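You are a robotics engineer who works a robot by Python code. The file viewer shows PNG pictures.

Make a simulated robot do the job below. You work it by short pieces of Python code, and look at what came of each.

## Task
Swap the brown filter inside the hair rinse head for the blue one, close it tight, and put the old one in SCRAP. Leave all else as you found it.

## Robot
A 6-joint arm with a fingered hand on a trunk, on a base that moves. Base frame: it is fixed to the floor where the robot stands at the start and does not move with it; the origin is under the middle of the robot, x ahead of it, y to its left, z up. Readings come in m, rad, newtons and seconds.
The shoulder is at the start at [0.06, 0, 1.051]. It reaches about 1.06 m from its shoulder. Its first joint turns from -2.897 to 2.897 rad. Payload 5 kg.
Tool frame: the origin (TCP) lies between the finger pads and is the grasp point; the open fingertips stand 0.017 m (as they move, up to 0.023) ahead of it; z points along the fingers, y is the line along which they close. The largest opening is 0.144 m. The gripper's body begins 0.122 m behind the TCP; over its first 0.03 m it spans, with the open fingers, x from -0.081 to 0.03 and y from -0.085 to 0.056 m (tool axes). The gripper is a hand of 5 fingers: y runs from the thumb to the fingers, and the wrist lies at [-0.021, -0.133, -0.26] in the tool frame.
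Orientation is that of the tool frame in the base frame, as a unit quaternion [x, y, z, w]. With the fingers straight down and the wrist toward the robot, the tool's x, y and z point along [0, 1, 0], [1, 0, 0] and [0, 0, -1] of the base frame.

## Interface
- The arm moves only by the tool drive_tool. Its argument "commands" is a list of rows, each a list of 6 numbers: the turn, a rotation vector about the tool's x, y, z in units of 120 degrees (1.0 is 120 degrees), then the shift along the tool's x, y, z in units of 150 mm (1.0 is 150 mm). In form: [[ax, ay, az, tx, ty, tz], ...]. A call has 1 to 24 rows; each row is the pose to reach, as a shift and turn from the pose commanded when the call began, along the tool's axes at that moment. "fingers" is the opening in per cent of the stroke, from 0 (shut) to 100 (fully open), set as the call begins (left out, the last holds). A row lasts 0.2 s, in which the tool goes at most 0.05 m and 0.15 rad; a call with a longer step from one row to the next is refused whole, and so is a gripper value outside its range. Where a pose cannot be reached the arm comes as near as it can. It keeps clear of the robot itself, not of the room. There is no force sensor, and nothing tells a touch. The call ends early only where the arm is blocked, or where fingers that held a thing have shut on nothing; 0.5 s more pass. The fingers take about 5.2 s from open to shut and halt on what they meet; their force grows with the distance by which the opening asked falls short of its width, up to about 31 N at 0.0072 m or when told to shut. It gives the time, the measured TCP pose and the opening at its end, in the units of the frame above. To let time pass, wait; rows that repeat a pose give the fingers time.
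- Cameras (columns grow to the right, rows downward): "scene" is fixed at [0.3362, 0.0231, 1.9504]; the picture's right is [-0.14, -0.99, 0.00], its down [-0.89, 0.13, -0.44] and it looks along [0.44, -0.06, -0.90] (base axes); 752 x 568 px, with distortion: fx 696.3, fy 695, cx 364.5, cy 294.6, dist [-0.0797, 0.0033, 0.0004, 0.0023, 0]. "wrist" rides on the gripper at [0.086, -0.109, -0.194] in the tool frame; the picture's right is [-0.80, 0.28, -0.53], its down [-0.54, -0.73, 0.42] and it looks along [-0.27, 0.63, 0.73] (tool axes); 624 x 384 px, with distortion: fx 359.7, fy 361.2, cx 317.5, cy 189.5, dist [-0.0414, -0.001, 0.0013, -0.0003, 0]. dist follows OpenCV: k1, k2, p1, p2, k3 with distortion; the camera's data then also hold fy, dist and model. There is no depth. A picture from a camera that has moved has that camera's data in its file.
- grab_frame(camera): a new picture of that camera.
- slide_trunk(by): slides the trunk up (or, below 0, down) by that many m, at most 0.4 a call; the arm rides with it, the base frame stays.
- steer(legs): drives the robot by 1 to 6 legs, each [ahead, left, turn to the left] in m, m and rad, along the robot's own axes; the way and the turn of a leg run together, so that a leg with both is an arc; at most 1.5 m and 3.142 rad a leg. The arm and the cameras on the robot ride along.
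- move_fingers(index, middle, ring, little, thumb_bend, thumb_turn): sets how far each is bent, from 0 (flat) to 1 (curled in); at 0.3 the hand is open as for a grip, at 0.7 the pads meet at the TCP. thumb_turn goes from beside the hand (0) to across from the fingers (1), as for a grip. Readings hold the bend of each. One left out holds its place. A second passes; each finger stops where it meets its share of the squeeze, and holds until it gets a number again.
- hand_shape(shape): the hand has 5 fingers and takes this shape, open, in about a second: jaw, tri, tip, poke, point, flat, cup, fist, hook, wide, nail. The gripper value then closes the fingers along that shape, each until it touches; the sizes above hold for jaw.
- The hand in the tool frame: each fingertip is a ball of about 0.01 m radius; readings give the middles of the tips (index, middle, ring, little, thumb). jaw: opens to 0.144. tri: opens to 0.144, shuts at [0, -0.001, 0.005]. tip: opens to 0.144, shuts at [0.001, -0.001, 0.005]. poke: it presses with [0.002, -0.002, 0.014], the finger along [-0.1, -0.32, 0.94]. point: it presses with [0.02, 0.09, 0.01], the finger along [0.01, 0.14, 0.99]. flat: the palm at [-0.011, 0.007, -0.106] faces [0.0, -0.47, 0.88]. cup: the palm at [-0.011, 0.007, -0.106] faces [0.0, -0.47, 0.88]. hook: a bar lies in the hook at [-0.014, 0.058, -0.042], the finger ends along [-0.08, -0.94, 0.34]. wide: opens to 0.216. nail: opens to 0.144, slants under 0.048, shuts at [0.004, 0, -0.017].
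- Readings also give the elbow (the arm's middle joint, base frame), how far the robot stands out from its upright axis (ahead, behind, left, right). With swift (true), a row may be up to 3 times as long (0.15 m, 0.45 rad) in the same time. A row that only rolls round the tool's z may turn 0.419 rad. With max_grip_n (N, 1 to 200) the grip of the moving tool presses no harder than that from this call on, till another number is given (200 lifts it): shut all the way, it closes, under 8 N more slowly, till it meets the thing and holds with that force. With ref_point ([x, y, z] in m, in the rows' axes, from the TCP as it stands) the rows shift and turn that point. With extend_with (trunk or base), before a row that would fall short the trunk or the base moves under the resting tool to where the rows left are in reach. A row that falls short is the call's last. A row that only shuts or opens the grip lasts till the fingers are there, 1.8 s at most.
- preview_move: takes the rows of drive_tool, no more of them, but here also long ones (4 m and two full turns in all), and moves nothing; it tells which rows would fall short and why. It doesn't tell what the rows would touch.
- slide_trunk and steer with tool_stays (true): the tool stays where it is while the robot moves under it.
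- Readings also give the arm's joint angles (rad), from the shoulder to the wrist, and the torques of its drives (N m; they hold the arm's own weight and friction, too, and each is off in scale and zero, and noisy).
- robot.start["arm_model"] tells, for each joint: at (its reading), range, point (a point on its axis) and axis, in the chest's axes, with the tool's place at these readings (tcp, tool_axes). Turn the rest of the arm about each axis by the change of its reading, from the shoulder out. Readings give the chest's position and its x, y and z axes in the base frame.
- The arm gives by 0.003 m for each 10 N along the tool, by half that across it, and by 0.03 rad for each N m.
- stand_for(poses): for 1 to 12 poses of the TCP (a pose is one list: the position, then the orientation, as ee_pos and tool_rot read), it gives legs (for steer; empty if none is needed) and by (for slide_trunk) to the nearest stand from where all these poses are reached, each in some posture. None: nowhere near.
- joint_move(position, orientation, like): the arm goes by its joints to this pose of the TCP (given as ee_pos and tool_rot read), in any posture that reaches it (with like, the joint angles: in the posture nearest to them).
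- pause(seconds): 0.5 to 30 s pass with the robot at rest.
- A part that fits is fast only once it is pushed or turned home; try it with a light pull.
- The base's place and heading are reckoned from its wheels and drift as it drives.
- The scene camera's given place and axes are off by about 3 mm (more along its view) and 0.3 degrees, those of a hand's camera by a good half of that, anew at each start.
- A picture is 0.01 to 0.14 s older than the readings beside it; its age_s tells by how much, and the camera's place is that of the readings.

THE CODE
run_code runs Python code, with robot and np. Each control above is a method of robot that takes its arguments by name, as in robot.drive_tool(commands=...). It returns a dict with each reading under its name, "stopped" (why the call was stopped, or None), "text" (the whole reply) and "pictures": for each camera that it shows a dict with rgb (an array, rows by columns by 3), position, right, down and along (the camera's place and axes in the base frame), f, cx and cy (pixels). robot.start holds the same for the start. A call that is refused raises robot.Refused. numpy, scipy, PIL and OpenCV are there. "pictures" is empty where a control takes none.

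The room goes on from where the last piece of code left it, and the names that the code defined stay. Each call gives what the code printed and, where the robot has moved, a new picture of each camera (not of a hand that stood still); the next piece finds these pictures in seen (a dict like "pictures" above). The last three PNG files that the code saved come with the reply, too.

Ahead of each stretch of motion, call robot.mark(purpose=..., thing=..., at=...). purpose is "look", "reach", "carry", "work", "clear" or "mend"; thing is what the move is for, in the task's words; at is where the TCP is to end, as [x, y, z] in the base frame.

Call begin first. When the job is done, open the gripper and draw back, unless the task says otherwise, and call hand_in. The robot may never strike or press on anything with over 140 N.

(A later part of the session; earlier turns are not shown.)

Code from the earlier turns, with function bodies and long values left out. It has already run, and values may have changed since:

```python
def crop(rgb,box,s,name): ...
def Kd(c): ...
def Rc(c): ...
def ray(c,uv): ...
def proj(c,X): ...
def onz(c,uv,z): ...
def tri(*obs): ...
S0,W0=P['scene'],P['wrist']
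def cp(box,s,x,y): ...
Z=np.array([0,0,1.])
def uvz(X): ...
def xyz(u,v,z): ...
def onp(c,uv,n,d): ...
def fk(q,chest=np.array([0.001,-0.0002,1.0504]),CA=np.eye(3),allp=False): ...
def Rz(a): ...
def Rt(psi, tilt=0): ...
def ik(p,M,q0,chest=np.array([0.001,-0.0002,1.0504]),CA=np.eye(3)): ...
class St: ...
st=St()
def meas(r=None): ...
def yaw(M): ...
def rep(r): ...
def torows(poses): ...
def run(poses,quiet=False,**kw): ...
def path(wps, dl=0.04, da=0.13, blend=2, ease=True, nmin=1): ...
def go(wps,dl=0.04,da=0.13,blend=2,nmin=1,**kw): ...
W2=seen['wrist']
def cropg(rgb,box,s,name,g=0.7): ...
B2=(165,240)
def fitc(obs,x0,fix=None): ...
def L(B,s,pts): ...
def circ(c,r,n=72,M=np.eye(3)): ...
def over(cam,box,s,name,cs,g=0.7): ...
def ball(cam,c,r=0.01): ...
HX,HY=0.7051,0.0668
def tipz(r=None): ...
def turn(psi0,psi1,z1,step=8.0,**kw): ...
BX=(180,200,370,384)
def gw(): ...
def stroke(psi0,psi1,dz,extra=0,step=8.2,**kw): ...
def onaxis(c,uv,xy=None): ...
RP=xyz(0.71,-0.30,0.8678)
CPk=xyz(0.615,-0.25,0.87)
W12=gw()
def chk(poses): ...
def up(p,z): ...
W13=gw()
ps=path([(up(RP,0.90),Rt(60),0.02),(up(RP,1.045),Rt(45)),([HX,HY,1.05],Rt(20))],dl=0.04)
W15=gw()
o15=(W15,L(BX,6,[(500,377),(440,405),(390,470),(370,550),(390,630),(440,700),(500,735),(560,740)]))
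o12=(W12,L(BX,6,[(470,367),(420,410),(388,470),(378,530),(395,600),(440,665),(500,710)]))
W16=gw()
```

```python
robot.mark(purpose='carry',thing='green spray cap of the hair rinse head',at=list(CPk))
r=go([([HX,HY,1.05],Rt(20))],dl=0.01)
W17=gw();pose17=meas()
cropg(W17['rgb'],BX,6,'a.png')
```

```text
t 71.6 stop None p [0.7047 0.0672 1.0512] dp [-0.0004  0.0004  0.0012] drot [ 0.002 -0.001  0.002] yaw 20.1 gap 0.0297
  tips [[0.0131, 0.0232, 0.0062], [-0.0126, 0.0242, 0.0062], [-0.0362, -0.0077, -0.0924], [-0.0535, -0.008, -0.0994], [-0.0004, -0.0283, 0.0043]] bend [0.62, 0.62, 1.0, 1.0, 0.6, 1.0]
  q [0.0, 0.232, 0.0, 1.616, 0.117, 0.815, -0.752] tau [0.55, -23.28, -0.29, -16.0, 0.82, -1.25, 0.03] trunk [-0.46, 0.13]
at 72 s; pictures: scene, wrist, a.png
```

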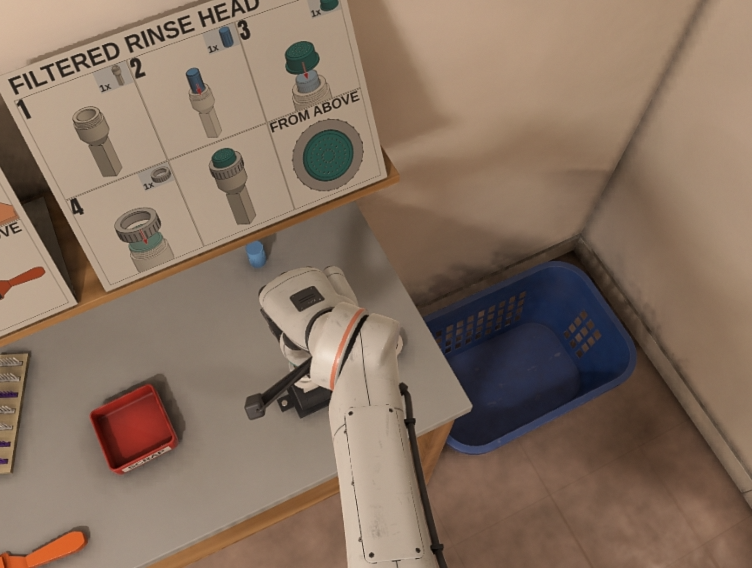

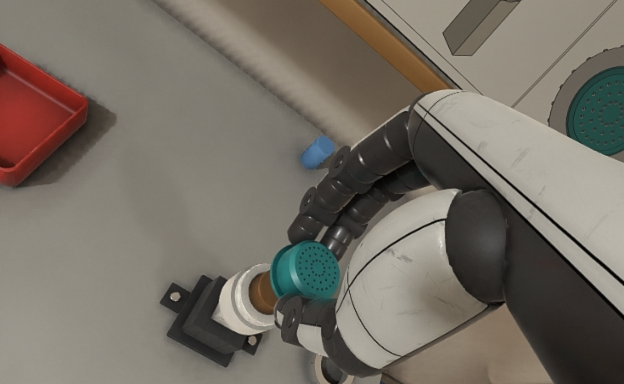

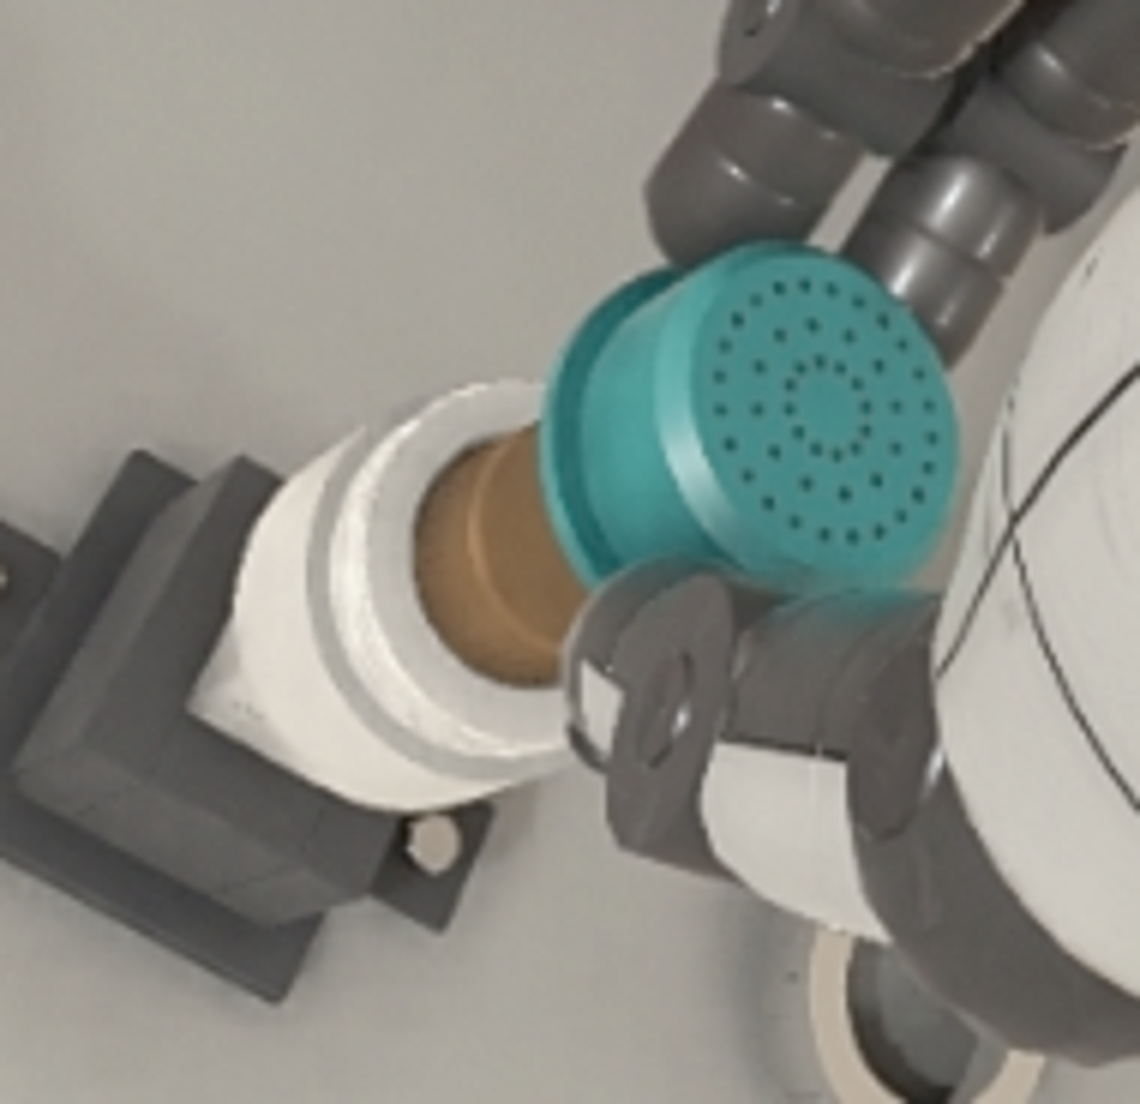

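```python
print('screws',onz(W17,(175.5,296.5),0.855),onz(W17,cp(BX,6,433,843),0.855),onz(W16,cp(BX,6,52,515),0.855),onz(W16,cp(BX,6,558,808),0.855))
print('cap c',onz(W16,cp(BX,6,827,414),1.005))
bore=(W17,L(BX,6,[(470,443),(432,480),(414,540),(425,600),(460,655),(500,682),(540,689)]))
rim=(W17,L(BX,6,[(520,380),(460,393),(400,450),(367,540),(378,620),(420,695),(480,738),(540,750)]))
ft=(W17,L(BX,6,[(503,445),(478,485),(470,535),(485,590),(520,630),(555,650)]))
for n,o in (('bore',bore),('rim',rim),('ftop',ft)):
    for z in (0.98,0.985,1.0): print(n,fitc([o],[HX,HY,z,.02],{2:z}))
fl=(W16,L(BX,6,[(670,268),(610,300),(560,365),(541,440),(552,510),(595,595)]))
for z in (0.98,0.985): print('flange',fitc([fl],[HX,HY,z,.02],{2:z}))
```

```text
screws [0.6887 0.11   0.855 ] [0.7174 0.0209 0.855 ] [0.6902 0.1107 0.855 ] [0.7196 0.0204 0.855 ]
cap c [0.706  0.0647 1.005 ]
bore (array([0.7064, 0.0645, 0.98  , 0.0171]), 0.00011)
bore (array([0.7038, 0.0654, 0.985 , 0.0168]), 0.00011)
bore (array([0.6962, 0.068 , 1.    , 0.0158]), 0.0001)
rim (array([0.7063, 0.0637, 0.98  , 0.0241]), 0.00015)
rim (array([0.7038, 0.0646, 0.985 , 0.0237]), 0.00015)
rim (array([0.6962, 0.0672, 1.    , 0.0223]), 0.00014)
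ftop (array([0.7128, 0.0623, 0.98  , 0.0155]), 8e-05)
ftop (array([0.7102, 0.0632, 0.985 , 0.0152]), 8e-05)
ftop (array([0.7022, 0.066 , 1.    , 0.0144]), 7e-05)
flange (array([0.7085, 0.0636, 0.98  , 0.024 ]), 0.00021)
flange (array([0.7053, 0.0647, 0.985 , 0.0234]), 0.0002)
at 72 s; pictures: none, as the robot has not moved
```

```python
CPk[2]=0.8678
ps=path([(up(CPk,1.04),Rt(20)),(up(CPk,0.895),Rt(20)),(CPk,Rt(20),0.009)],dl=0.035)
if chk(ps): r=run(ps)
W18=gw();pose18=meas()
cropg(W18['rgb'],BX,6,'a.png')
```

```text
ik err 0.0 max dq 0.1 q [ 0.24  0.36  0.    1.92  0.75  0.52 -1.44]
t 74.5 stop None p [ 0.661  -0.049   0.8681] dp [-0.001   0.001   0.0003] drot [ 0.003 -0.002  0.002] yaw 20.1 gap 0.0298
  tips [[0.0126, 0.023, 0.0048], [-0.0126, 0.0242, 0.0062], [-0.036, -0.0061, -0.0933], [-0.0517, -0.0068, -0.0997], [-0.0004, -0.0283, 0.0043]] bend [0.63, 0.62, 1.0, 1.0, 0.6, 1.0]
  q [0.236, 0.354, 0.0, 1.93, 0.757, 0.517, -1.457] tau [0.96, -23.21, -0.15, -13.22, 1.05, -0.17, 0.07] trunk [-0.46, 0.13]
at 75 s; pictures: scene, wrist, a.png
```

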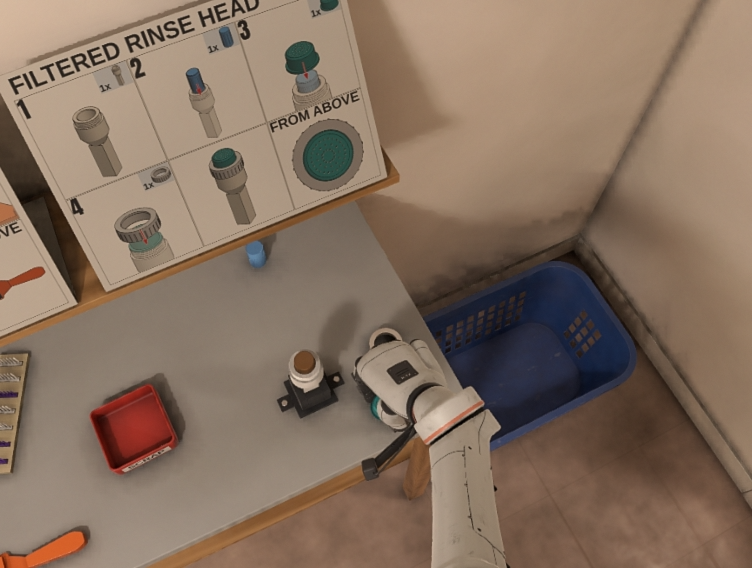

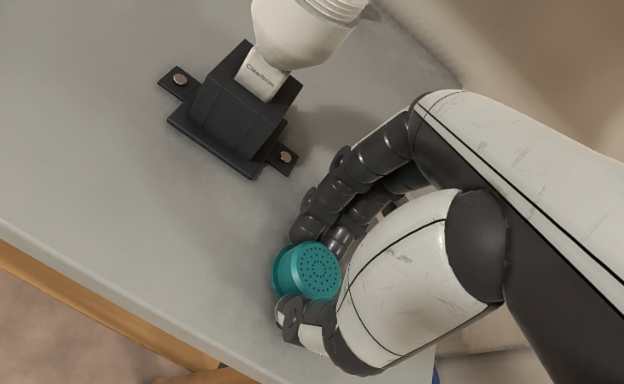

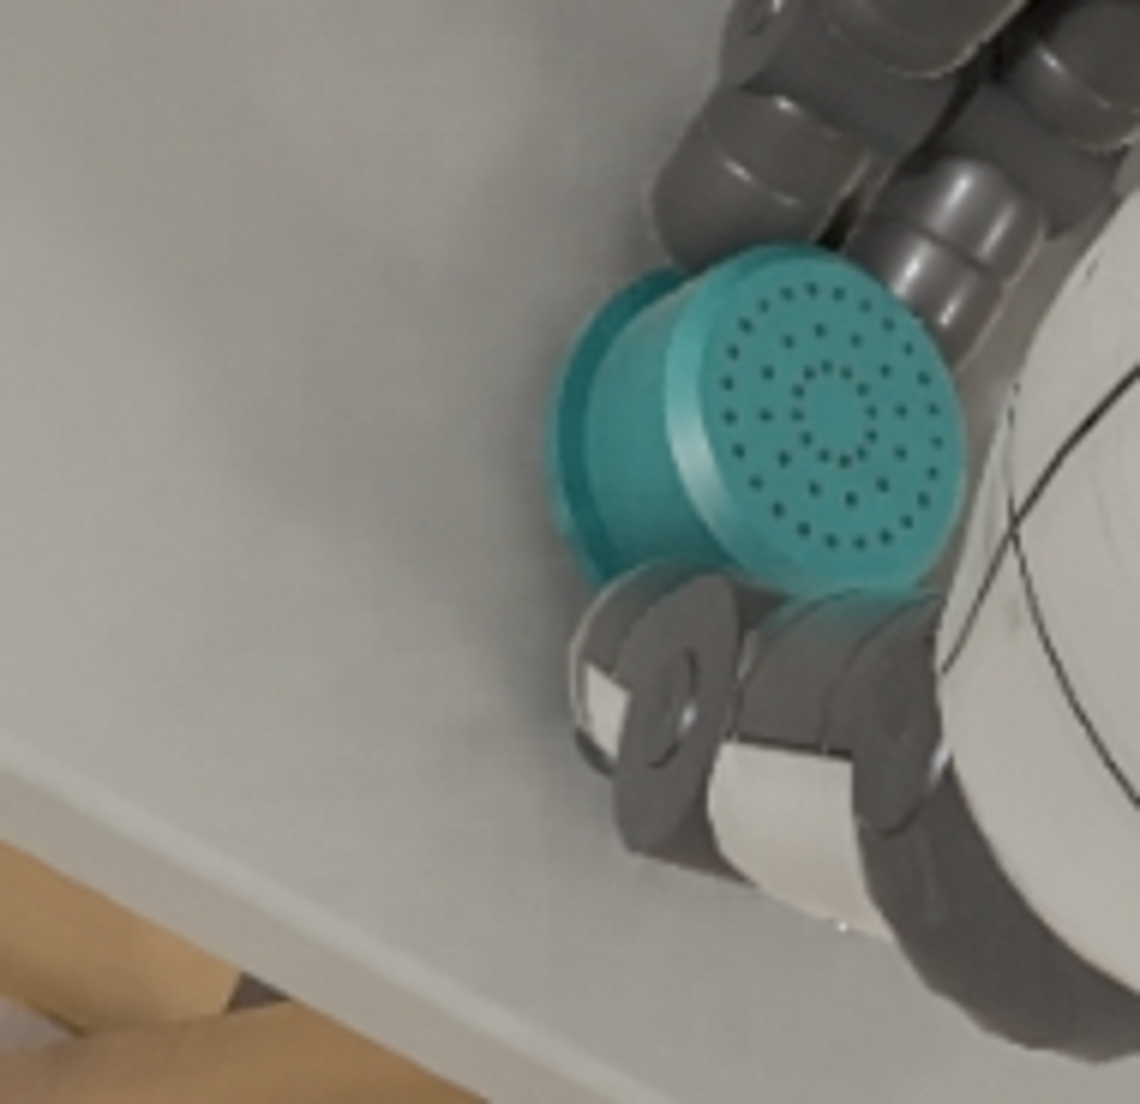

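```python
robot.mark(purpose='clear',thing='green spray cap of the hair rinse head',at=list(CPk))
r=run([(st.p,st.R)],fingers=40)
W19=gw();pose19=meas()
S19=robot.grab_frame(camera='scene')['pictures']['scene']
robot.mark(purpose='reach',thing='brown filter',at=[HX,0.066,1.001])
ps=path([(up(CPk,0.90),Rt(20),0.02),(up(CPk,1.04),Rt(20,1)),([HX,0.066,1.04],Rt(20,2))],dl=0.04)
if chk(ps): r=run(ps)
W20=gw();pose20=meas()
cropg(W19['rgb'],BX,6,'b.png');cropg(W20['rgb'],BX,6,'a.png');cropg(S19['rgb'],(270,335,350,425),10,'c.png',1)
```

```text
t 76.2 stop None p [ 0.6611 -0.049   0.8683] dp [-0.0009  0.001   0.0005] drot [ 0.003 -0.002  0.002] yaw 20.1 gap 0.0582
  tips [[0.0131, 0.0394, 0.0057], [-0.0115, 0.0395, 0.0046], [-0.0355, -0.0096, -0.0809], [-0.051, -0.0118, -0.0887], [0.0006, -0.0404, 0.0036]] bend [0.54, 0.54, 0.96, 0.97, 0.54, 1.0]
  q [0.236, 0.354, 0.0, 1.93, 0.757, 0.517, -1.457] tau [0.29, -23.56, -0.32, -13.15, 1.01, -0.06, 0.08] trunk [-0.46, 0.13]
ik err 0.0 max dq 0.1 q [ 0.01  0.22  0.    1.66  0.18  0.74 -0.78]
t 78.8 stop None p [0.7023 0.0673 1.0413] dp [-0.0028  0.0013  0.0013] drot [-0.006  0.007 -0.004] yaw 19.8 gap 0.0581
  tips [[0.0131, 0.0394, 0.0057], [-0.0115, 0.0395, 0.0046], [-0.0358, -0.0103, -0.0777], [-0.0514, -0.0118, -0.0879], [0.0006, -0.0404, 0.0036]] bend [0.54, 0.54, 0.95, 0.96, 0.54, 1.0]
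  q [0.002, 0.216, 0.0, 1.665, 0.161, 0.75, -0.757] tau [0.98, -23.71, -0.49, -15.62, 0.8, -1.43, 0.1] trunk [-0.46, 0.13]
at 79 s; pictures: scene, wrist, b.png, a.png, c.png
```

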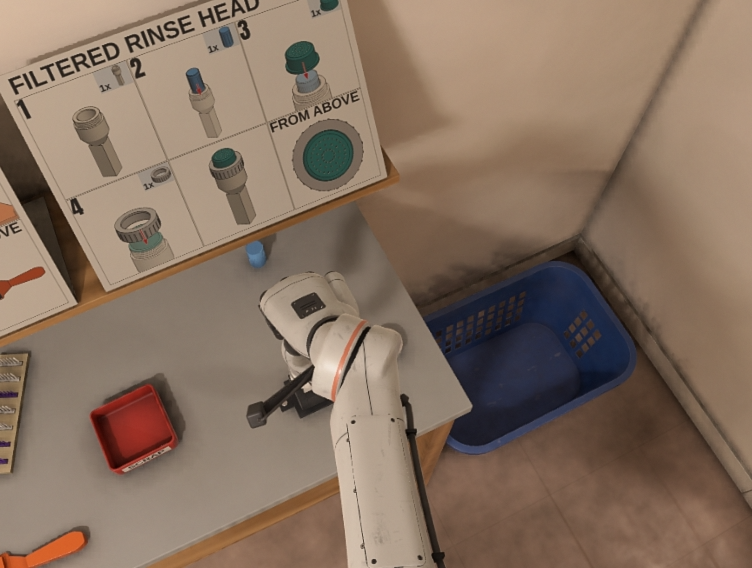

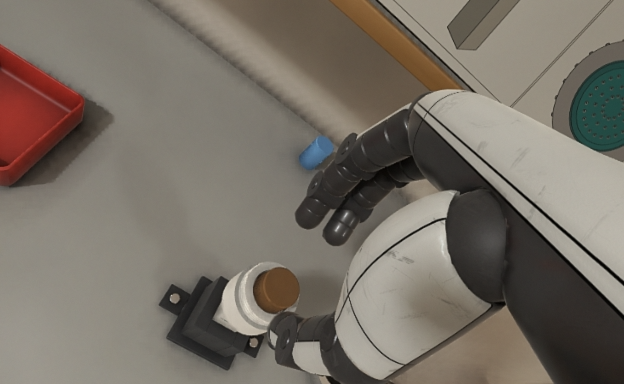

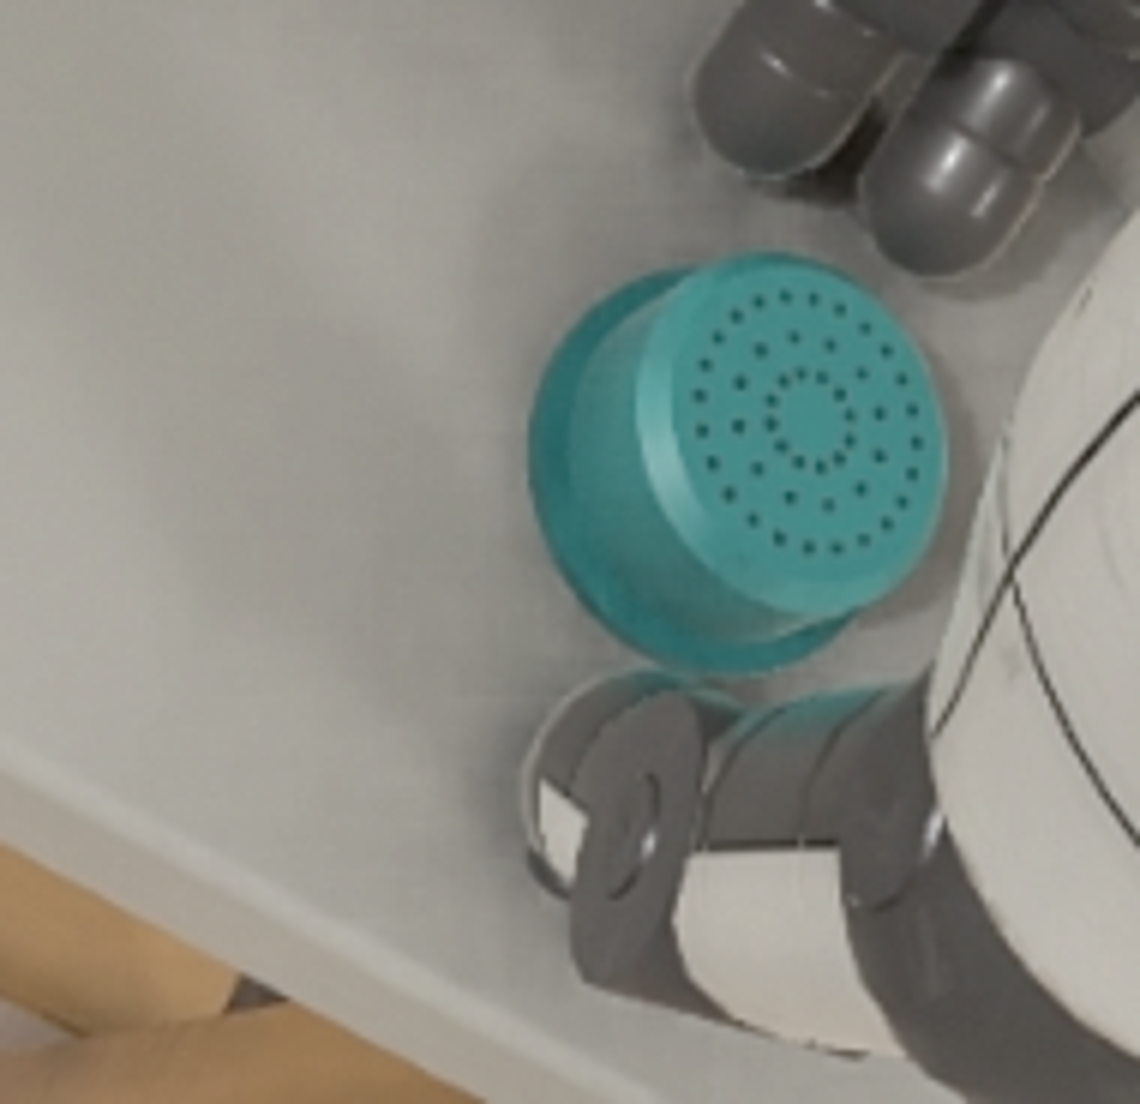

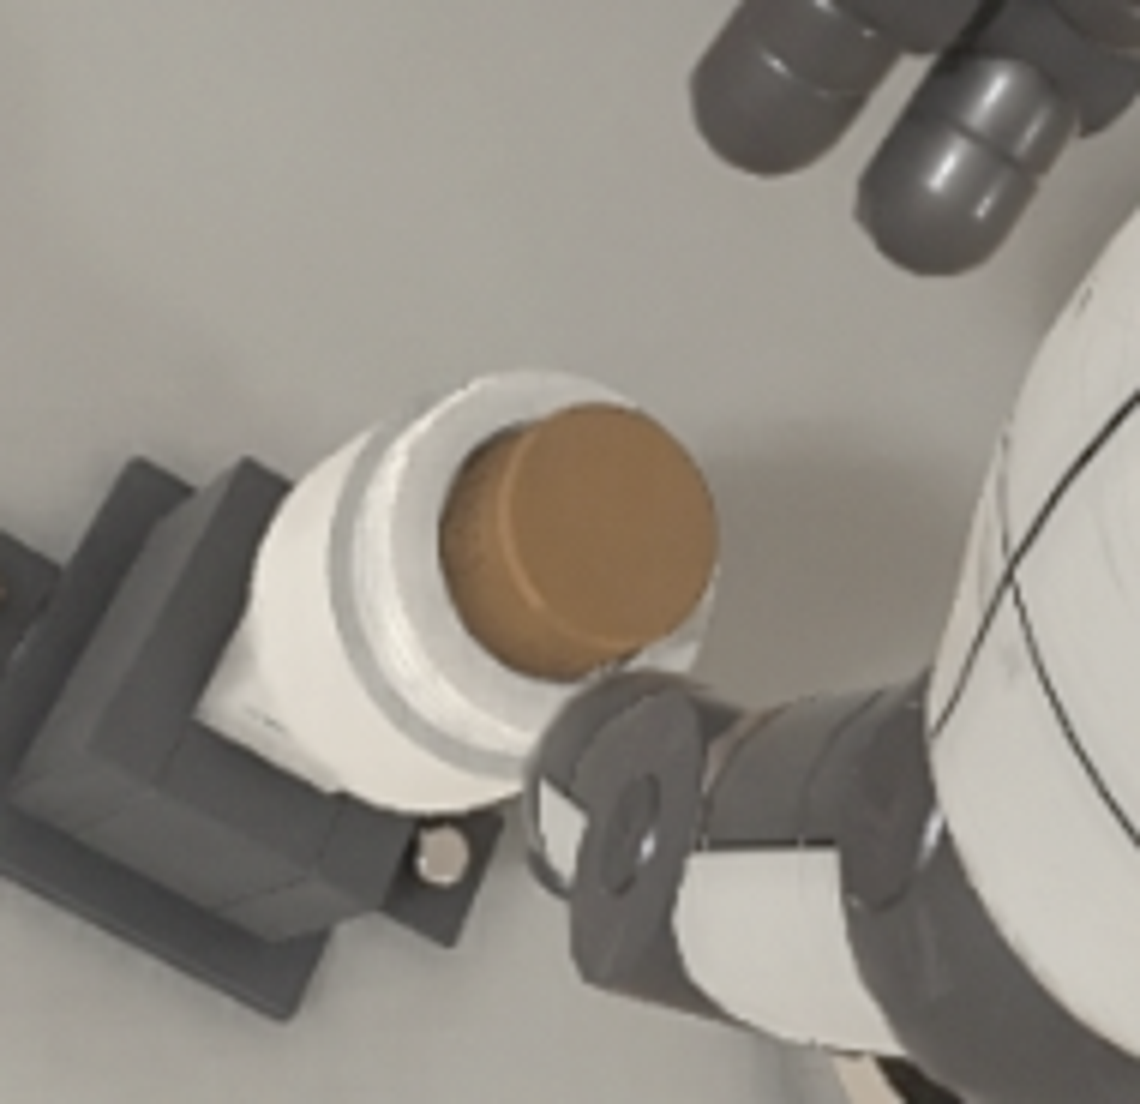

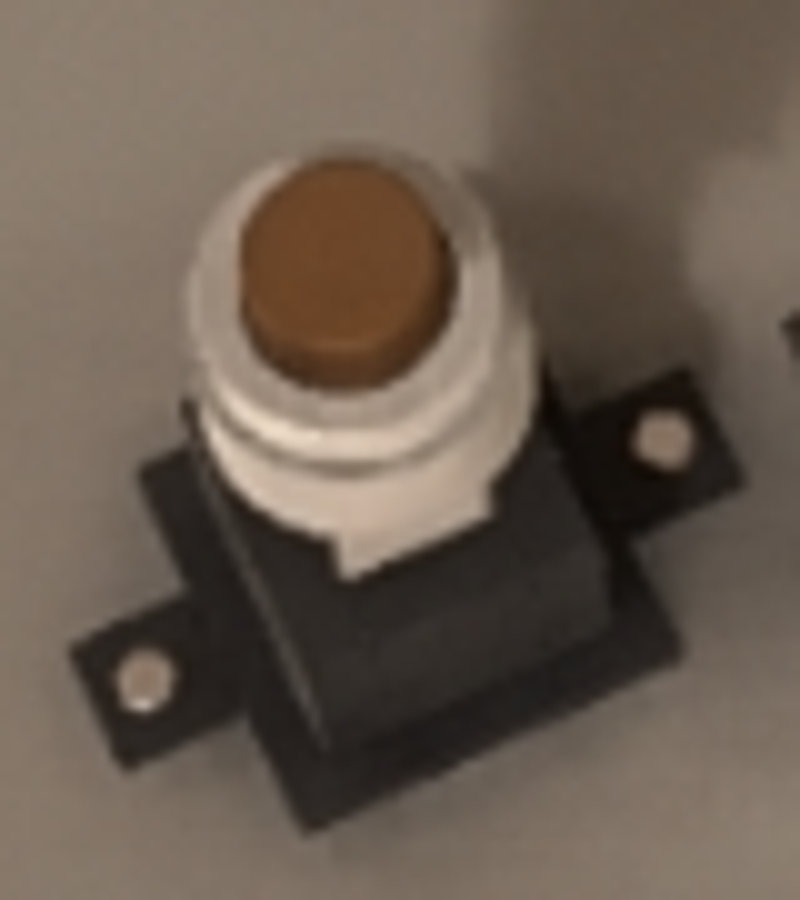

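```python
ft=(W20,L(BX,6,[(600,402),(545,418),(510,460),(500,510),(512,570),(550,622),(620,650),(680,625),(712,575),(717,520),(700,465),(655,417)]))
bore=(W20,L(BX,6,[(520,423),(480,442),(450,485),(439,540),(455,600),(490,652),(550,682),(600,675)]))
for n,o in (('bore',bore),('ftop',ft)):
    for z in (0.98,0.985,0.998,1.0): print(n,fitc([o],[HX,HY,z,.02],{2:z}))
print('screws',onz(W20,(175,298.3),0.855),onz(W20,cp(BX,6,441,856),0.855))
SB=(270,335)
for z in (0.98,0.985,0.998,1.0): print(onz(S19,cp(SB,10,341,256),z),onz(S19,cp(SB,10,346,290),z))
print('scene cap',onz(S0,cp((250,320),8,428,306),1.005))
print('parked cap',onz(W19,cp(BX,6,811,421),0.871),onz(W19,cp(BX,6,811,421),0.873))
```

```text
bore (array([0.7075, 0.0644, 0.98  , 0.0169]), 0.00016)
bore (array([0.7048, 0.0653, 0.985 , 0.0165]), 0.00015)
bore (array([0.6976, 0.0677, 0.998 , 0.0157]), 0.00015)
bore (array([0.6965, 0.0681, 1.    , 0.0155]), 0.00014)
ftop (array([0.7156, 0.0615, 0.98  , 0.0163]), 0.00013)
ftop (array([0.7127, 0.0624, 0.985 , 0.016 ]), 0.00012)
ftop (array([0.7051, 0.065 , 0.998 , 0.0151]), 0.00012)
ftop (array([0.704 , 0.0654, 1.    , 0.015 ]), 0.00012)
screws [0.6902 0.1097 0.855 ] [0.719  0.0207 0.855 ]
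[0.7133 0.0609 0.98  ] [0.7078 0.0607 0.98  ]
[0.7114 0.0607 0.985 ] [0.7059 0.0605 0.985 ]
[0.7063 0.0602 0.998 ] [0.7009 0.06   0.998 ]
[0.7055 0.0601 1.    ] [0.7002 0.06   1.    ]
scene cap [0.7073 0.0604 1.005 ]
parked cap [ 0.6621 -0.052   0.871 ] [ 0.6607 -0.0515  0.873 ]
at 79 s; pictures: none, as the robot has not moved
```

```python
FX,FY=0.705,0.066
r=go([([FX,FY,1.0003],Rt(20,2))],dl=0.014,fingers=32)
print(tipz())
r=run([(st.p,st.R)],fingers=2,max_grip_n=12)
print(tipz())
W21=gw();pose21=meas()
cropg(W21['rgb'],BX,6,'a.png')
```

```text
t 80.1 stop None p [0.7027 0.0663 1.0007] dp [-0.0023  0.0003  0.0004] drot [-0.004  0.003 -0.002] yaw 19.9 gap 0.0445
  tips [[0.0117, 0.0329, 0.0063], [-0.0113, 0.0341, 0.0062], [-0.0355, -0.0098, -0.0784], [-0.0523, -0.011, -0.0879], [0.0, -0.0333, 0.004]] bend [0.57, 0.57, 0.95, 0.96, 0.58, 1.0]
  q [0.003, 0.244, 0.0, 1.735, 0.253, 0.644, -0.803] tau [0.62, -23.48, -0.3, -15.25, 0.87, -1.3, 0.03] trunk [-0.46, 0.13]
[[0.7298 0.0885 0.9954]
 [0.7388 0.0673 0.9956]
 [0.6715 0.055  0.9957]]
t 81.8 stop None p [0.7032 0.0663 1.0009] dp [-0.0018  0.0003  0.0006] drot [-0.003 -0.    -0.002] yaw 19.9 gap 0.0219
  tips [[0.0123, 0.0191, 0.0056], [-0.0128, 0.0249, 0.0077], [-0.0348, -0.0098, -0.0844], [-0.0513, -0.0106, -0.0939], [-0.0002, -0.0219, 0.003]] bend [0.64, 0.61, 0.98, 0.99, 0.64, 1.0]
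  q [0.003, 0.244, 0.0, 1.735, 0.255, 0.641, -0.805] tau [0.47, -23.02, -0.3, -14.34, 0.72, -1.09, 0.06] trunk [-0.46, 0.13]
[[0.7172 0.0844 0.9959]
 [0.7312 0.0628 0.9941]
 [0.6828 0.0587 0.9972]]
at 82 s; pictures: scene, wrist, a.png
```

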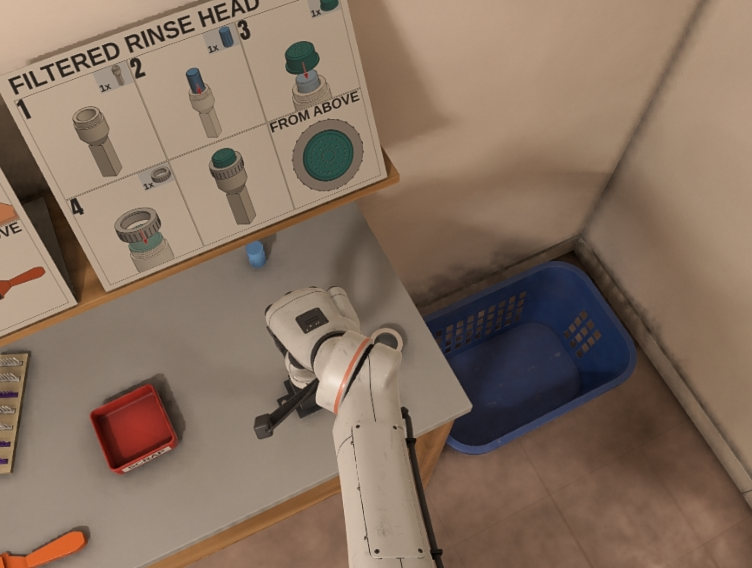

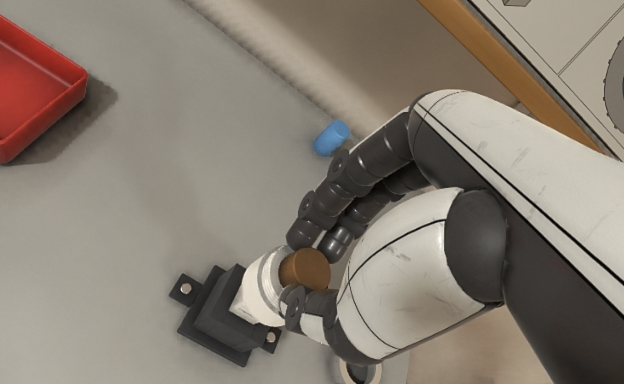

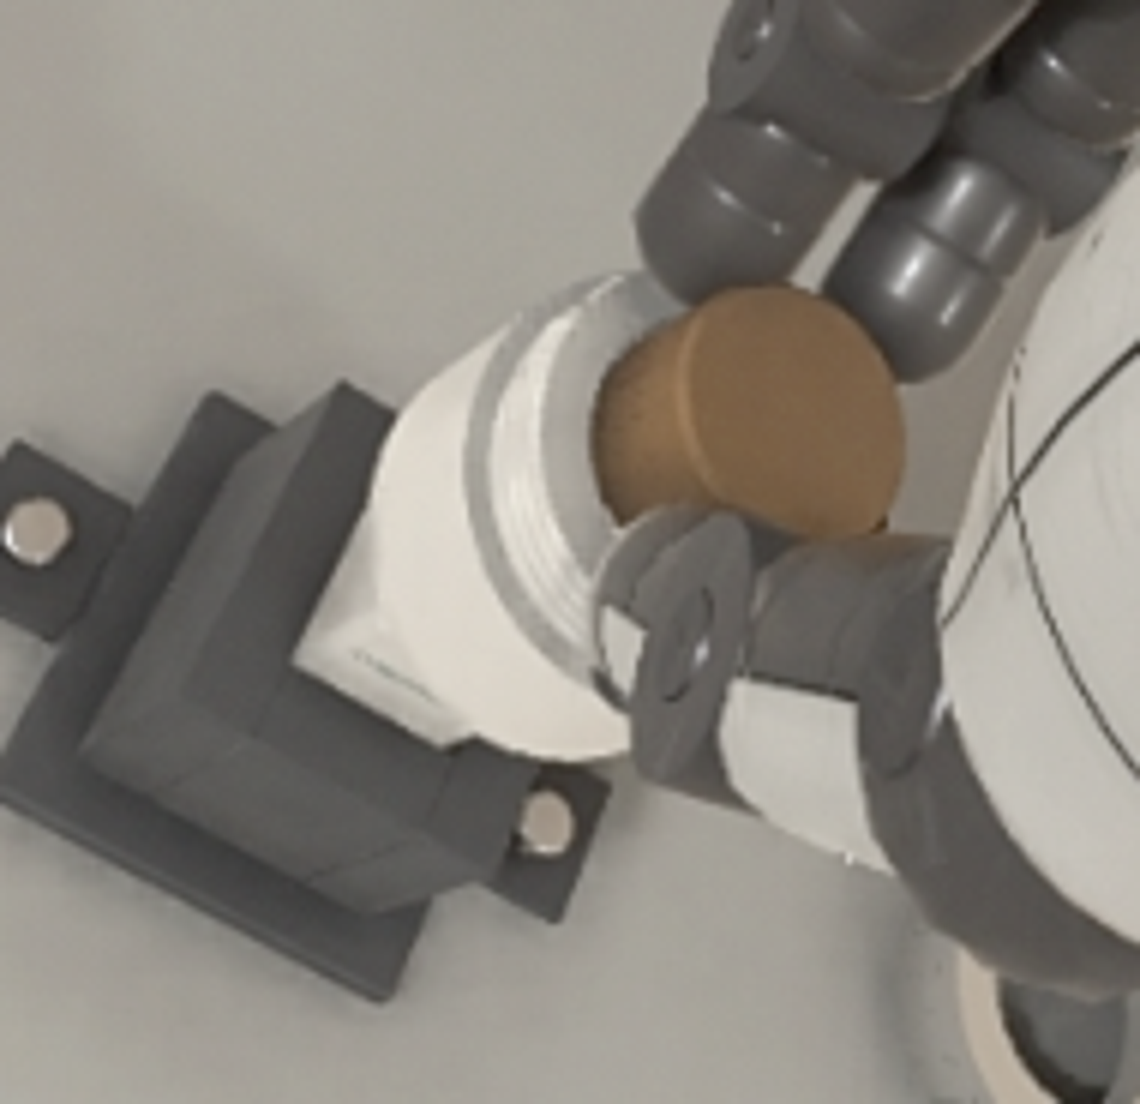

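```python
SC=np.array([0.674,0.349,0.92])
robot.mark(purpose='carry',thing='brown filter',at=list(SC))
r=run([(np.array([FX,FY,1.0003+d]),Rt(20,2)) for d in (0.001,0.002,0.004,0.007,0.011,0.016,0.02)])
print(tipz())
W22=gw();pose22=meas()
cropg(W22['rgb'],BX,6,'a.png')
```

```text
t 83.6 stop None p [0.7042 0.0659 1.0197] dp [-0.0008 -0.0001 -0.0006] drot [-0.002  0.004 -0.006] yaw 19.6 gap 0.0214
  tips [[0.0128, 0.0189, 0.006], [-0.0129, 0.025, 0.0057], [-0.0351, -0.0075, -0.0935], [-0.0518, -0.0081, -0.1001], [-0.0002, -0.0219, 0.003]] bend [0.65, 0.62, 1.0, 1.0, 0.64, 1.0]
  q [0.003, 0.23, 0.0, 1.702, 0.211, 0.693, -0.782] tau [-0.12, -24.25, -0.1, -16.63, 0.84, -1.29, 0.12] trunk [-0.46, 0.13]
[[0.7179 0.0844 1.0143]
 [0.7322 0.0622 1.0148]
 [0.6837 0.0584 1.016 ]]
at 84 s; pictures: scene, wrist, a.png
```

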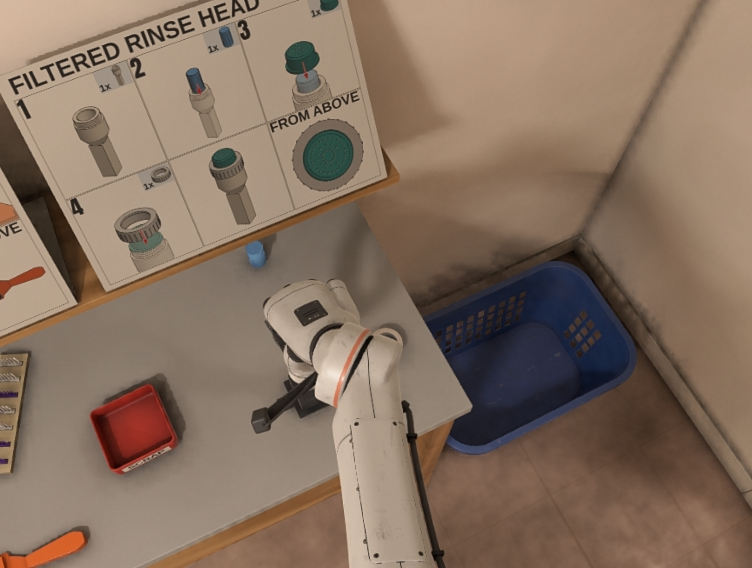

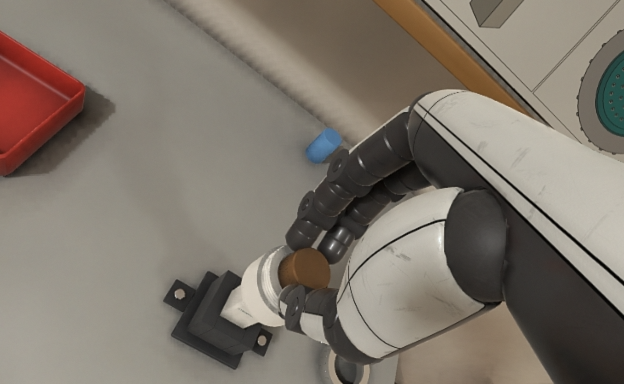

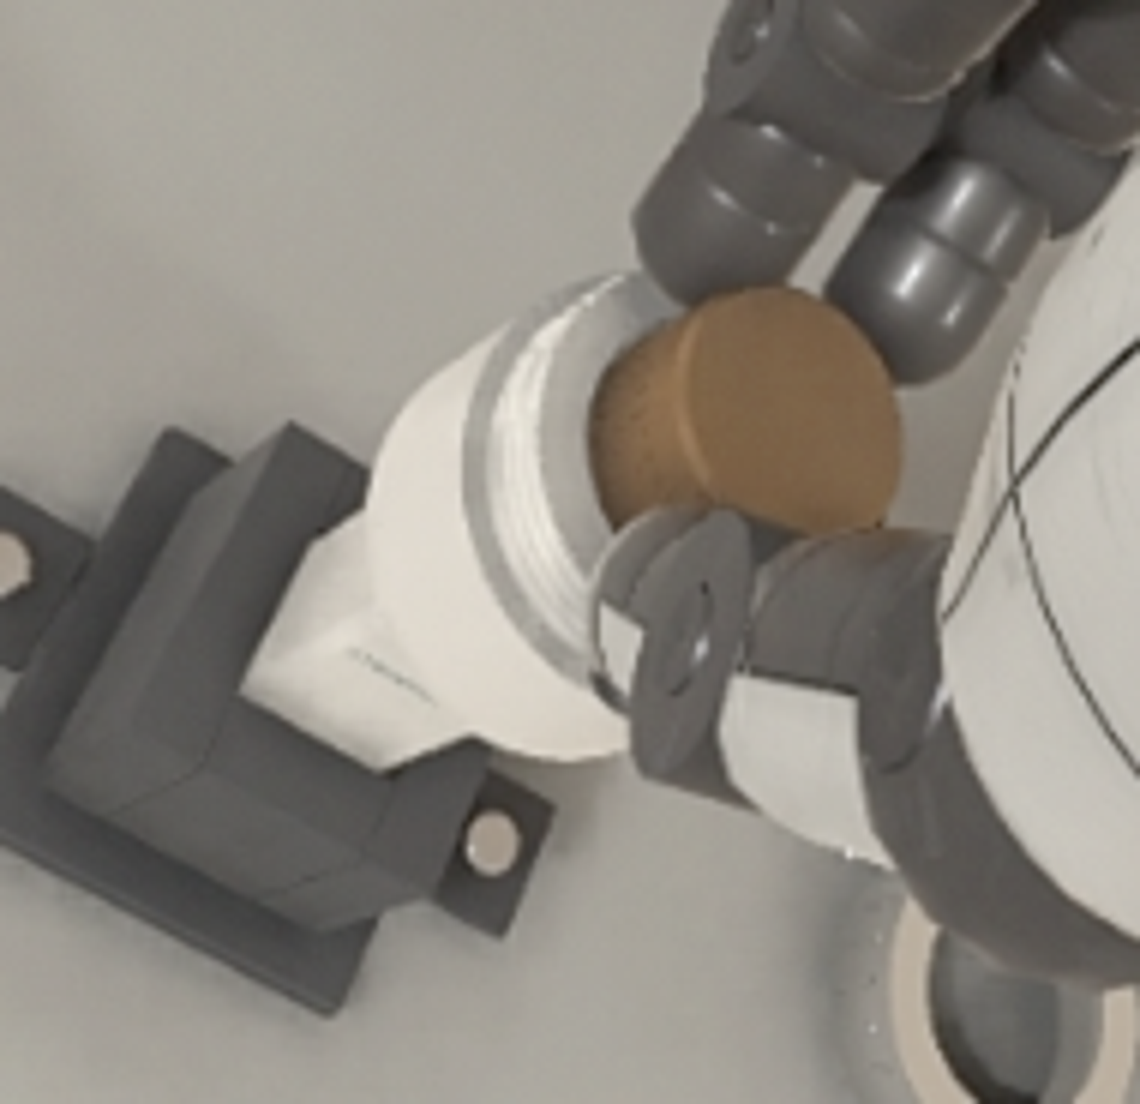

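```python
robot.mark(purpose='mend',thing='brown filter',at=[FX,FY,1.0018])
r=run([(np.array([FX,FY,1.0005+d]),Rt(20,2)) for d in (0.016,0.011,0.006,0.003,0.001,0.0)])
r=run([(st.p,st.R)],fingers=27)
Wa=gw()
r=run([(np.array([FX+0.0008,FY,1.002]),Rt(20,3.2))])
print(tipz())
r=run([(st.p,st.R)],fingers=2,max_grip_n=10)
print(tipz())
W23=gw();pose23=meas()
cropg(Wa['rgb'],BX,6,'b.png');cropg(W23['rgb'],BX,6,'a.png')
```

```text
t 85.2 stop None p [0.7032 0.0669 1.0013] dp [-0.0018  0.0009  0.0008] drot [-0.003  0.004 -0.004] yaw 19.8 gap 0.0205
  tips [[0.0128, 0.0189, 0.006], [-0.0132, 0.0235, 0.0063], [-0.0351, -0.0075, -0.0935], [-0.0518, -0.0081, -0.1001], [-0.0001, -0.022, 0.0053]] bend [0.65, 0.62, 1.0, 1.0, 0.65, 1.0]
  q [0.003, 0.246, 0.0, 1.73, 0.25, 0.646, -0.801] tau [-0.08, -23.36, -0.3, -15.62, 0.82, -1.14, 0.16] trunk [-0.46, 0.13]
t 86.7 stop None p [0.7037 0.0664 1.0012] dp [-0.0013  0.0004  0.0007] drot [-0.004  0.005 -0.004] yaw 19.8 gap 0.0387
  tips [[0.0126, 0.0289, 0.0062], [-0.0127, 0.03, 0.0054], [-0.0345, -0.0096, -0.0801], [-0.0523, -0.0118, -0.089], [0.0002, -0.0308, 0.0041]] bend [0.59, 0.59, 0.96, 0.97, 0.59, 1.0]
  q [0.003, 0.248, 0.0, 1.731, 0.251, 0.644, -0.801] tau [0.33, -23.67, -0.23, -15.45, 0.77, -1.32, 0.11] trunk [-0.46, 0.13]
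t 87.3 stop None p [0.7053 0.0658 1.0029] dp [-0.0005 -0.0002  0.0009] drot [-0.006  0.005 -0.004] yaw 19.8 gap 0.0382
  tips [[0.0126, 0.0289, 0.0062], [-0.0127, 0.03, 0.0054], [-0.0348, -0.0102, -0.0777], [-0.0511, -0.0119, -0.0882], [0.0002, -0.0308, 0.0041]] bend [0.59, 0.59, 0.95, 0.96, 0.59, 1.0]
  q [0.009, 0.237, 0.0, 1.745, 0.286, 0.623, -0.827] tau [0.65, -23.15, -0.37, -15.66, 0.8, -1.21, 0.0] trunk [-0.46, 0.13]
[[0.7285 0.0875 0.9981]
 [0.7381 0.0641 0.999 ]
 [0.6765 0.0556 0.9973]]
t 88.8 stop None p [0.7053 0.0659 1.0025] dp [-0.0005 -0.0001  0.0005] drot [-0.007  0.007 -0.004] yaw 19.8 gap 0.0194
  tips [[0.0129, 0.0191, 0.0064], [-0.0128, 0.0203, 0.0051], [-0.0357, -0.0107, -0.0849], [-0.0517, -0.0097, -0.0939], [0.0001, -0.0226, 0.0037]] bend [0.64, 0.64, 0.98, 0.99, 0.64, 1.0]
  q [0.009, 0.237, 0.0, 1.745, 0.286, 0.623, -0.826] tau [0.31, -23.01, -0.22, -15.8, 0.76, -1.29, 0.1] trunk [-0.46, 0.13]
[[0.7192 0.0846 0.9969]
 [0.7289 0.0608 0.9984]
 [0.6842 0.0584 0.9977]]
at 89 s; pictures: scene, wrist, b.png, a.png
```

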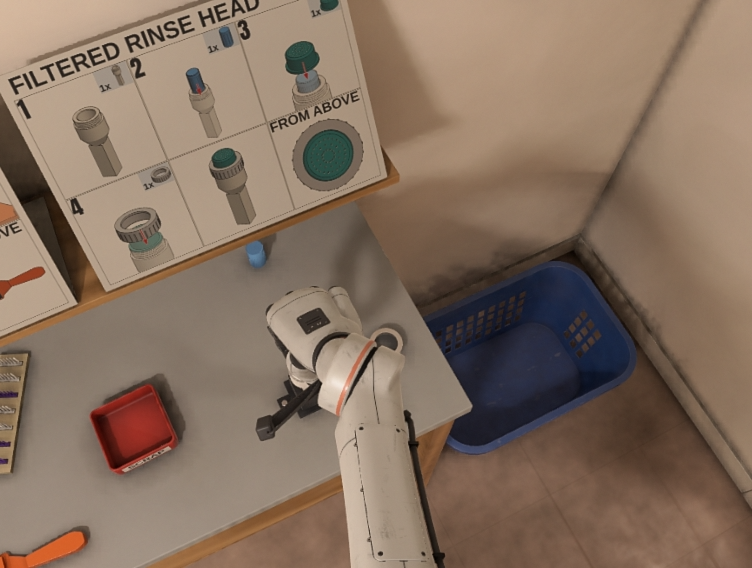

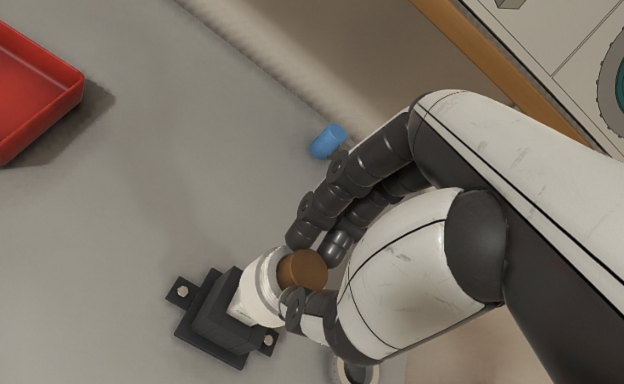

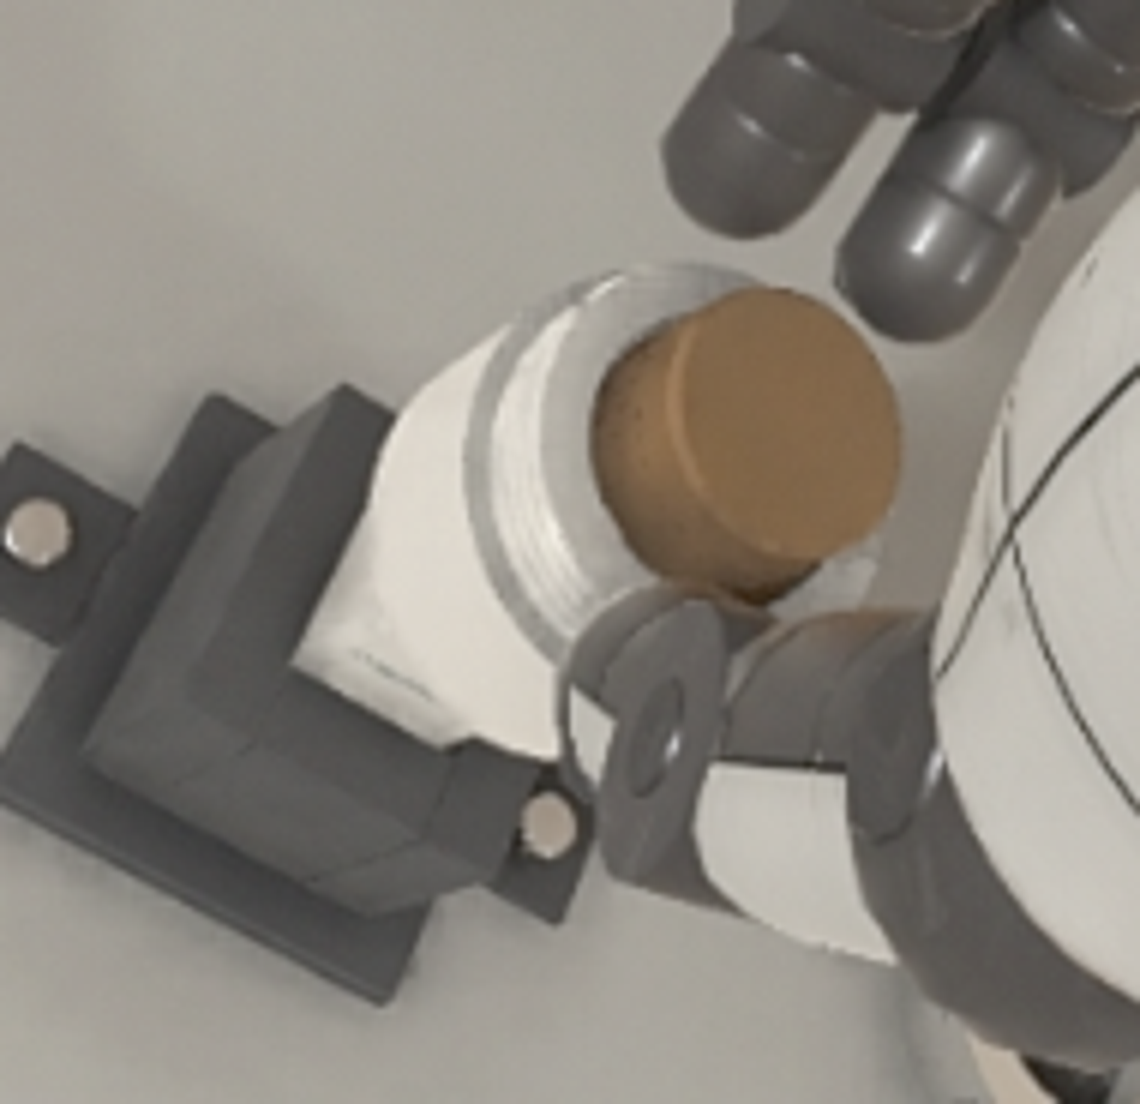

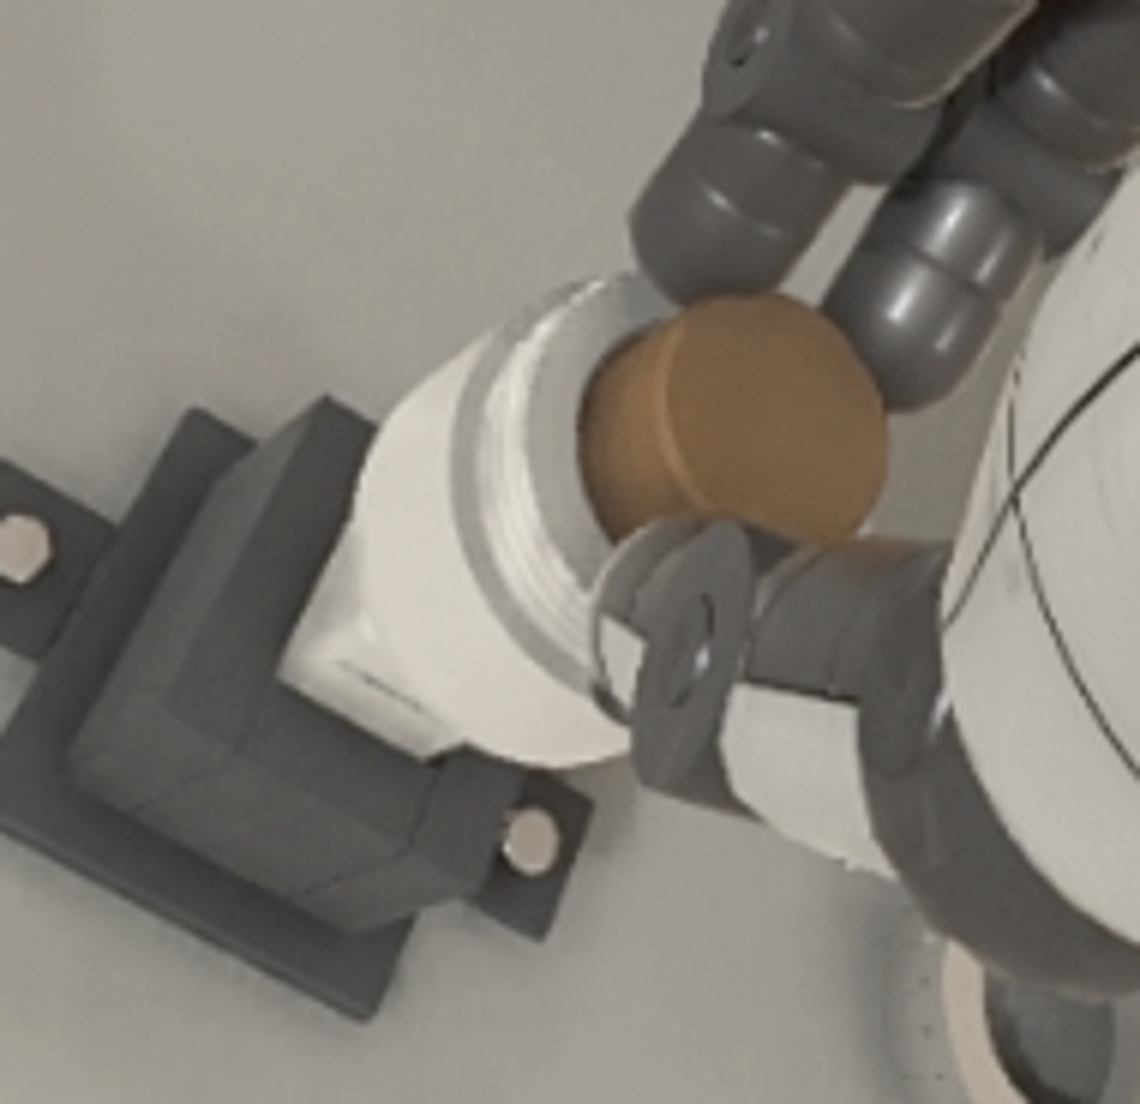

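```python
robot.mark(purpose='carry',thing='brown filter',at=list(SC))
p0=st.p.copy()
r=run([(p0+Z*d,st.R) for d in (0.001,0.002,0.004,0.007,0.011,0.015)])
print(tipz())
W24=gw();pose24=meas()
cropg(W24['rgb'],BX,6,'a.png')
```

```text
t 90.4 stop None p [0.7032 0.0664 1.0155] dp [-0.0026  0.0004 -0.0015] drot [-0.007  0.007 -0.004] yaw 19.8 gap 0.0199
  tips [[0.0129, 0.0191, 0.0064], [-0.0128, 0.0203, 0.0051], [-0.0363, -0.0057, -0.0927], [-0.053, -0.0077, -0.0998], [0.0001, -0.0226, 0.0037]] bend [0.64, 0.64, 1.0, 1.0, 0.64, 1.0]
  q [0.009, 0.225, 0.0, 1.724, 0.253, 0.658, -0.808] tau [0.18, -23.43, -0.23, -15.76, 0.8, -1.26, 0.14] trunk [-0.46, 0.13]
[[0.7171 0.0851 1.0099]
 [0.7268 0.0613 1.0114]
 [0.6821 0.0589 1.0107]]
at 90 s; pictures: scene, wrist, a.png
```

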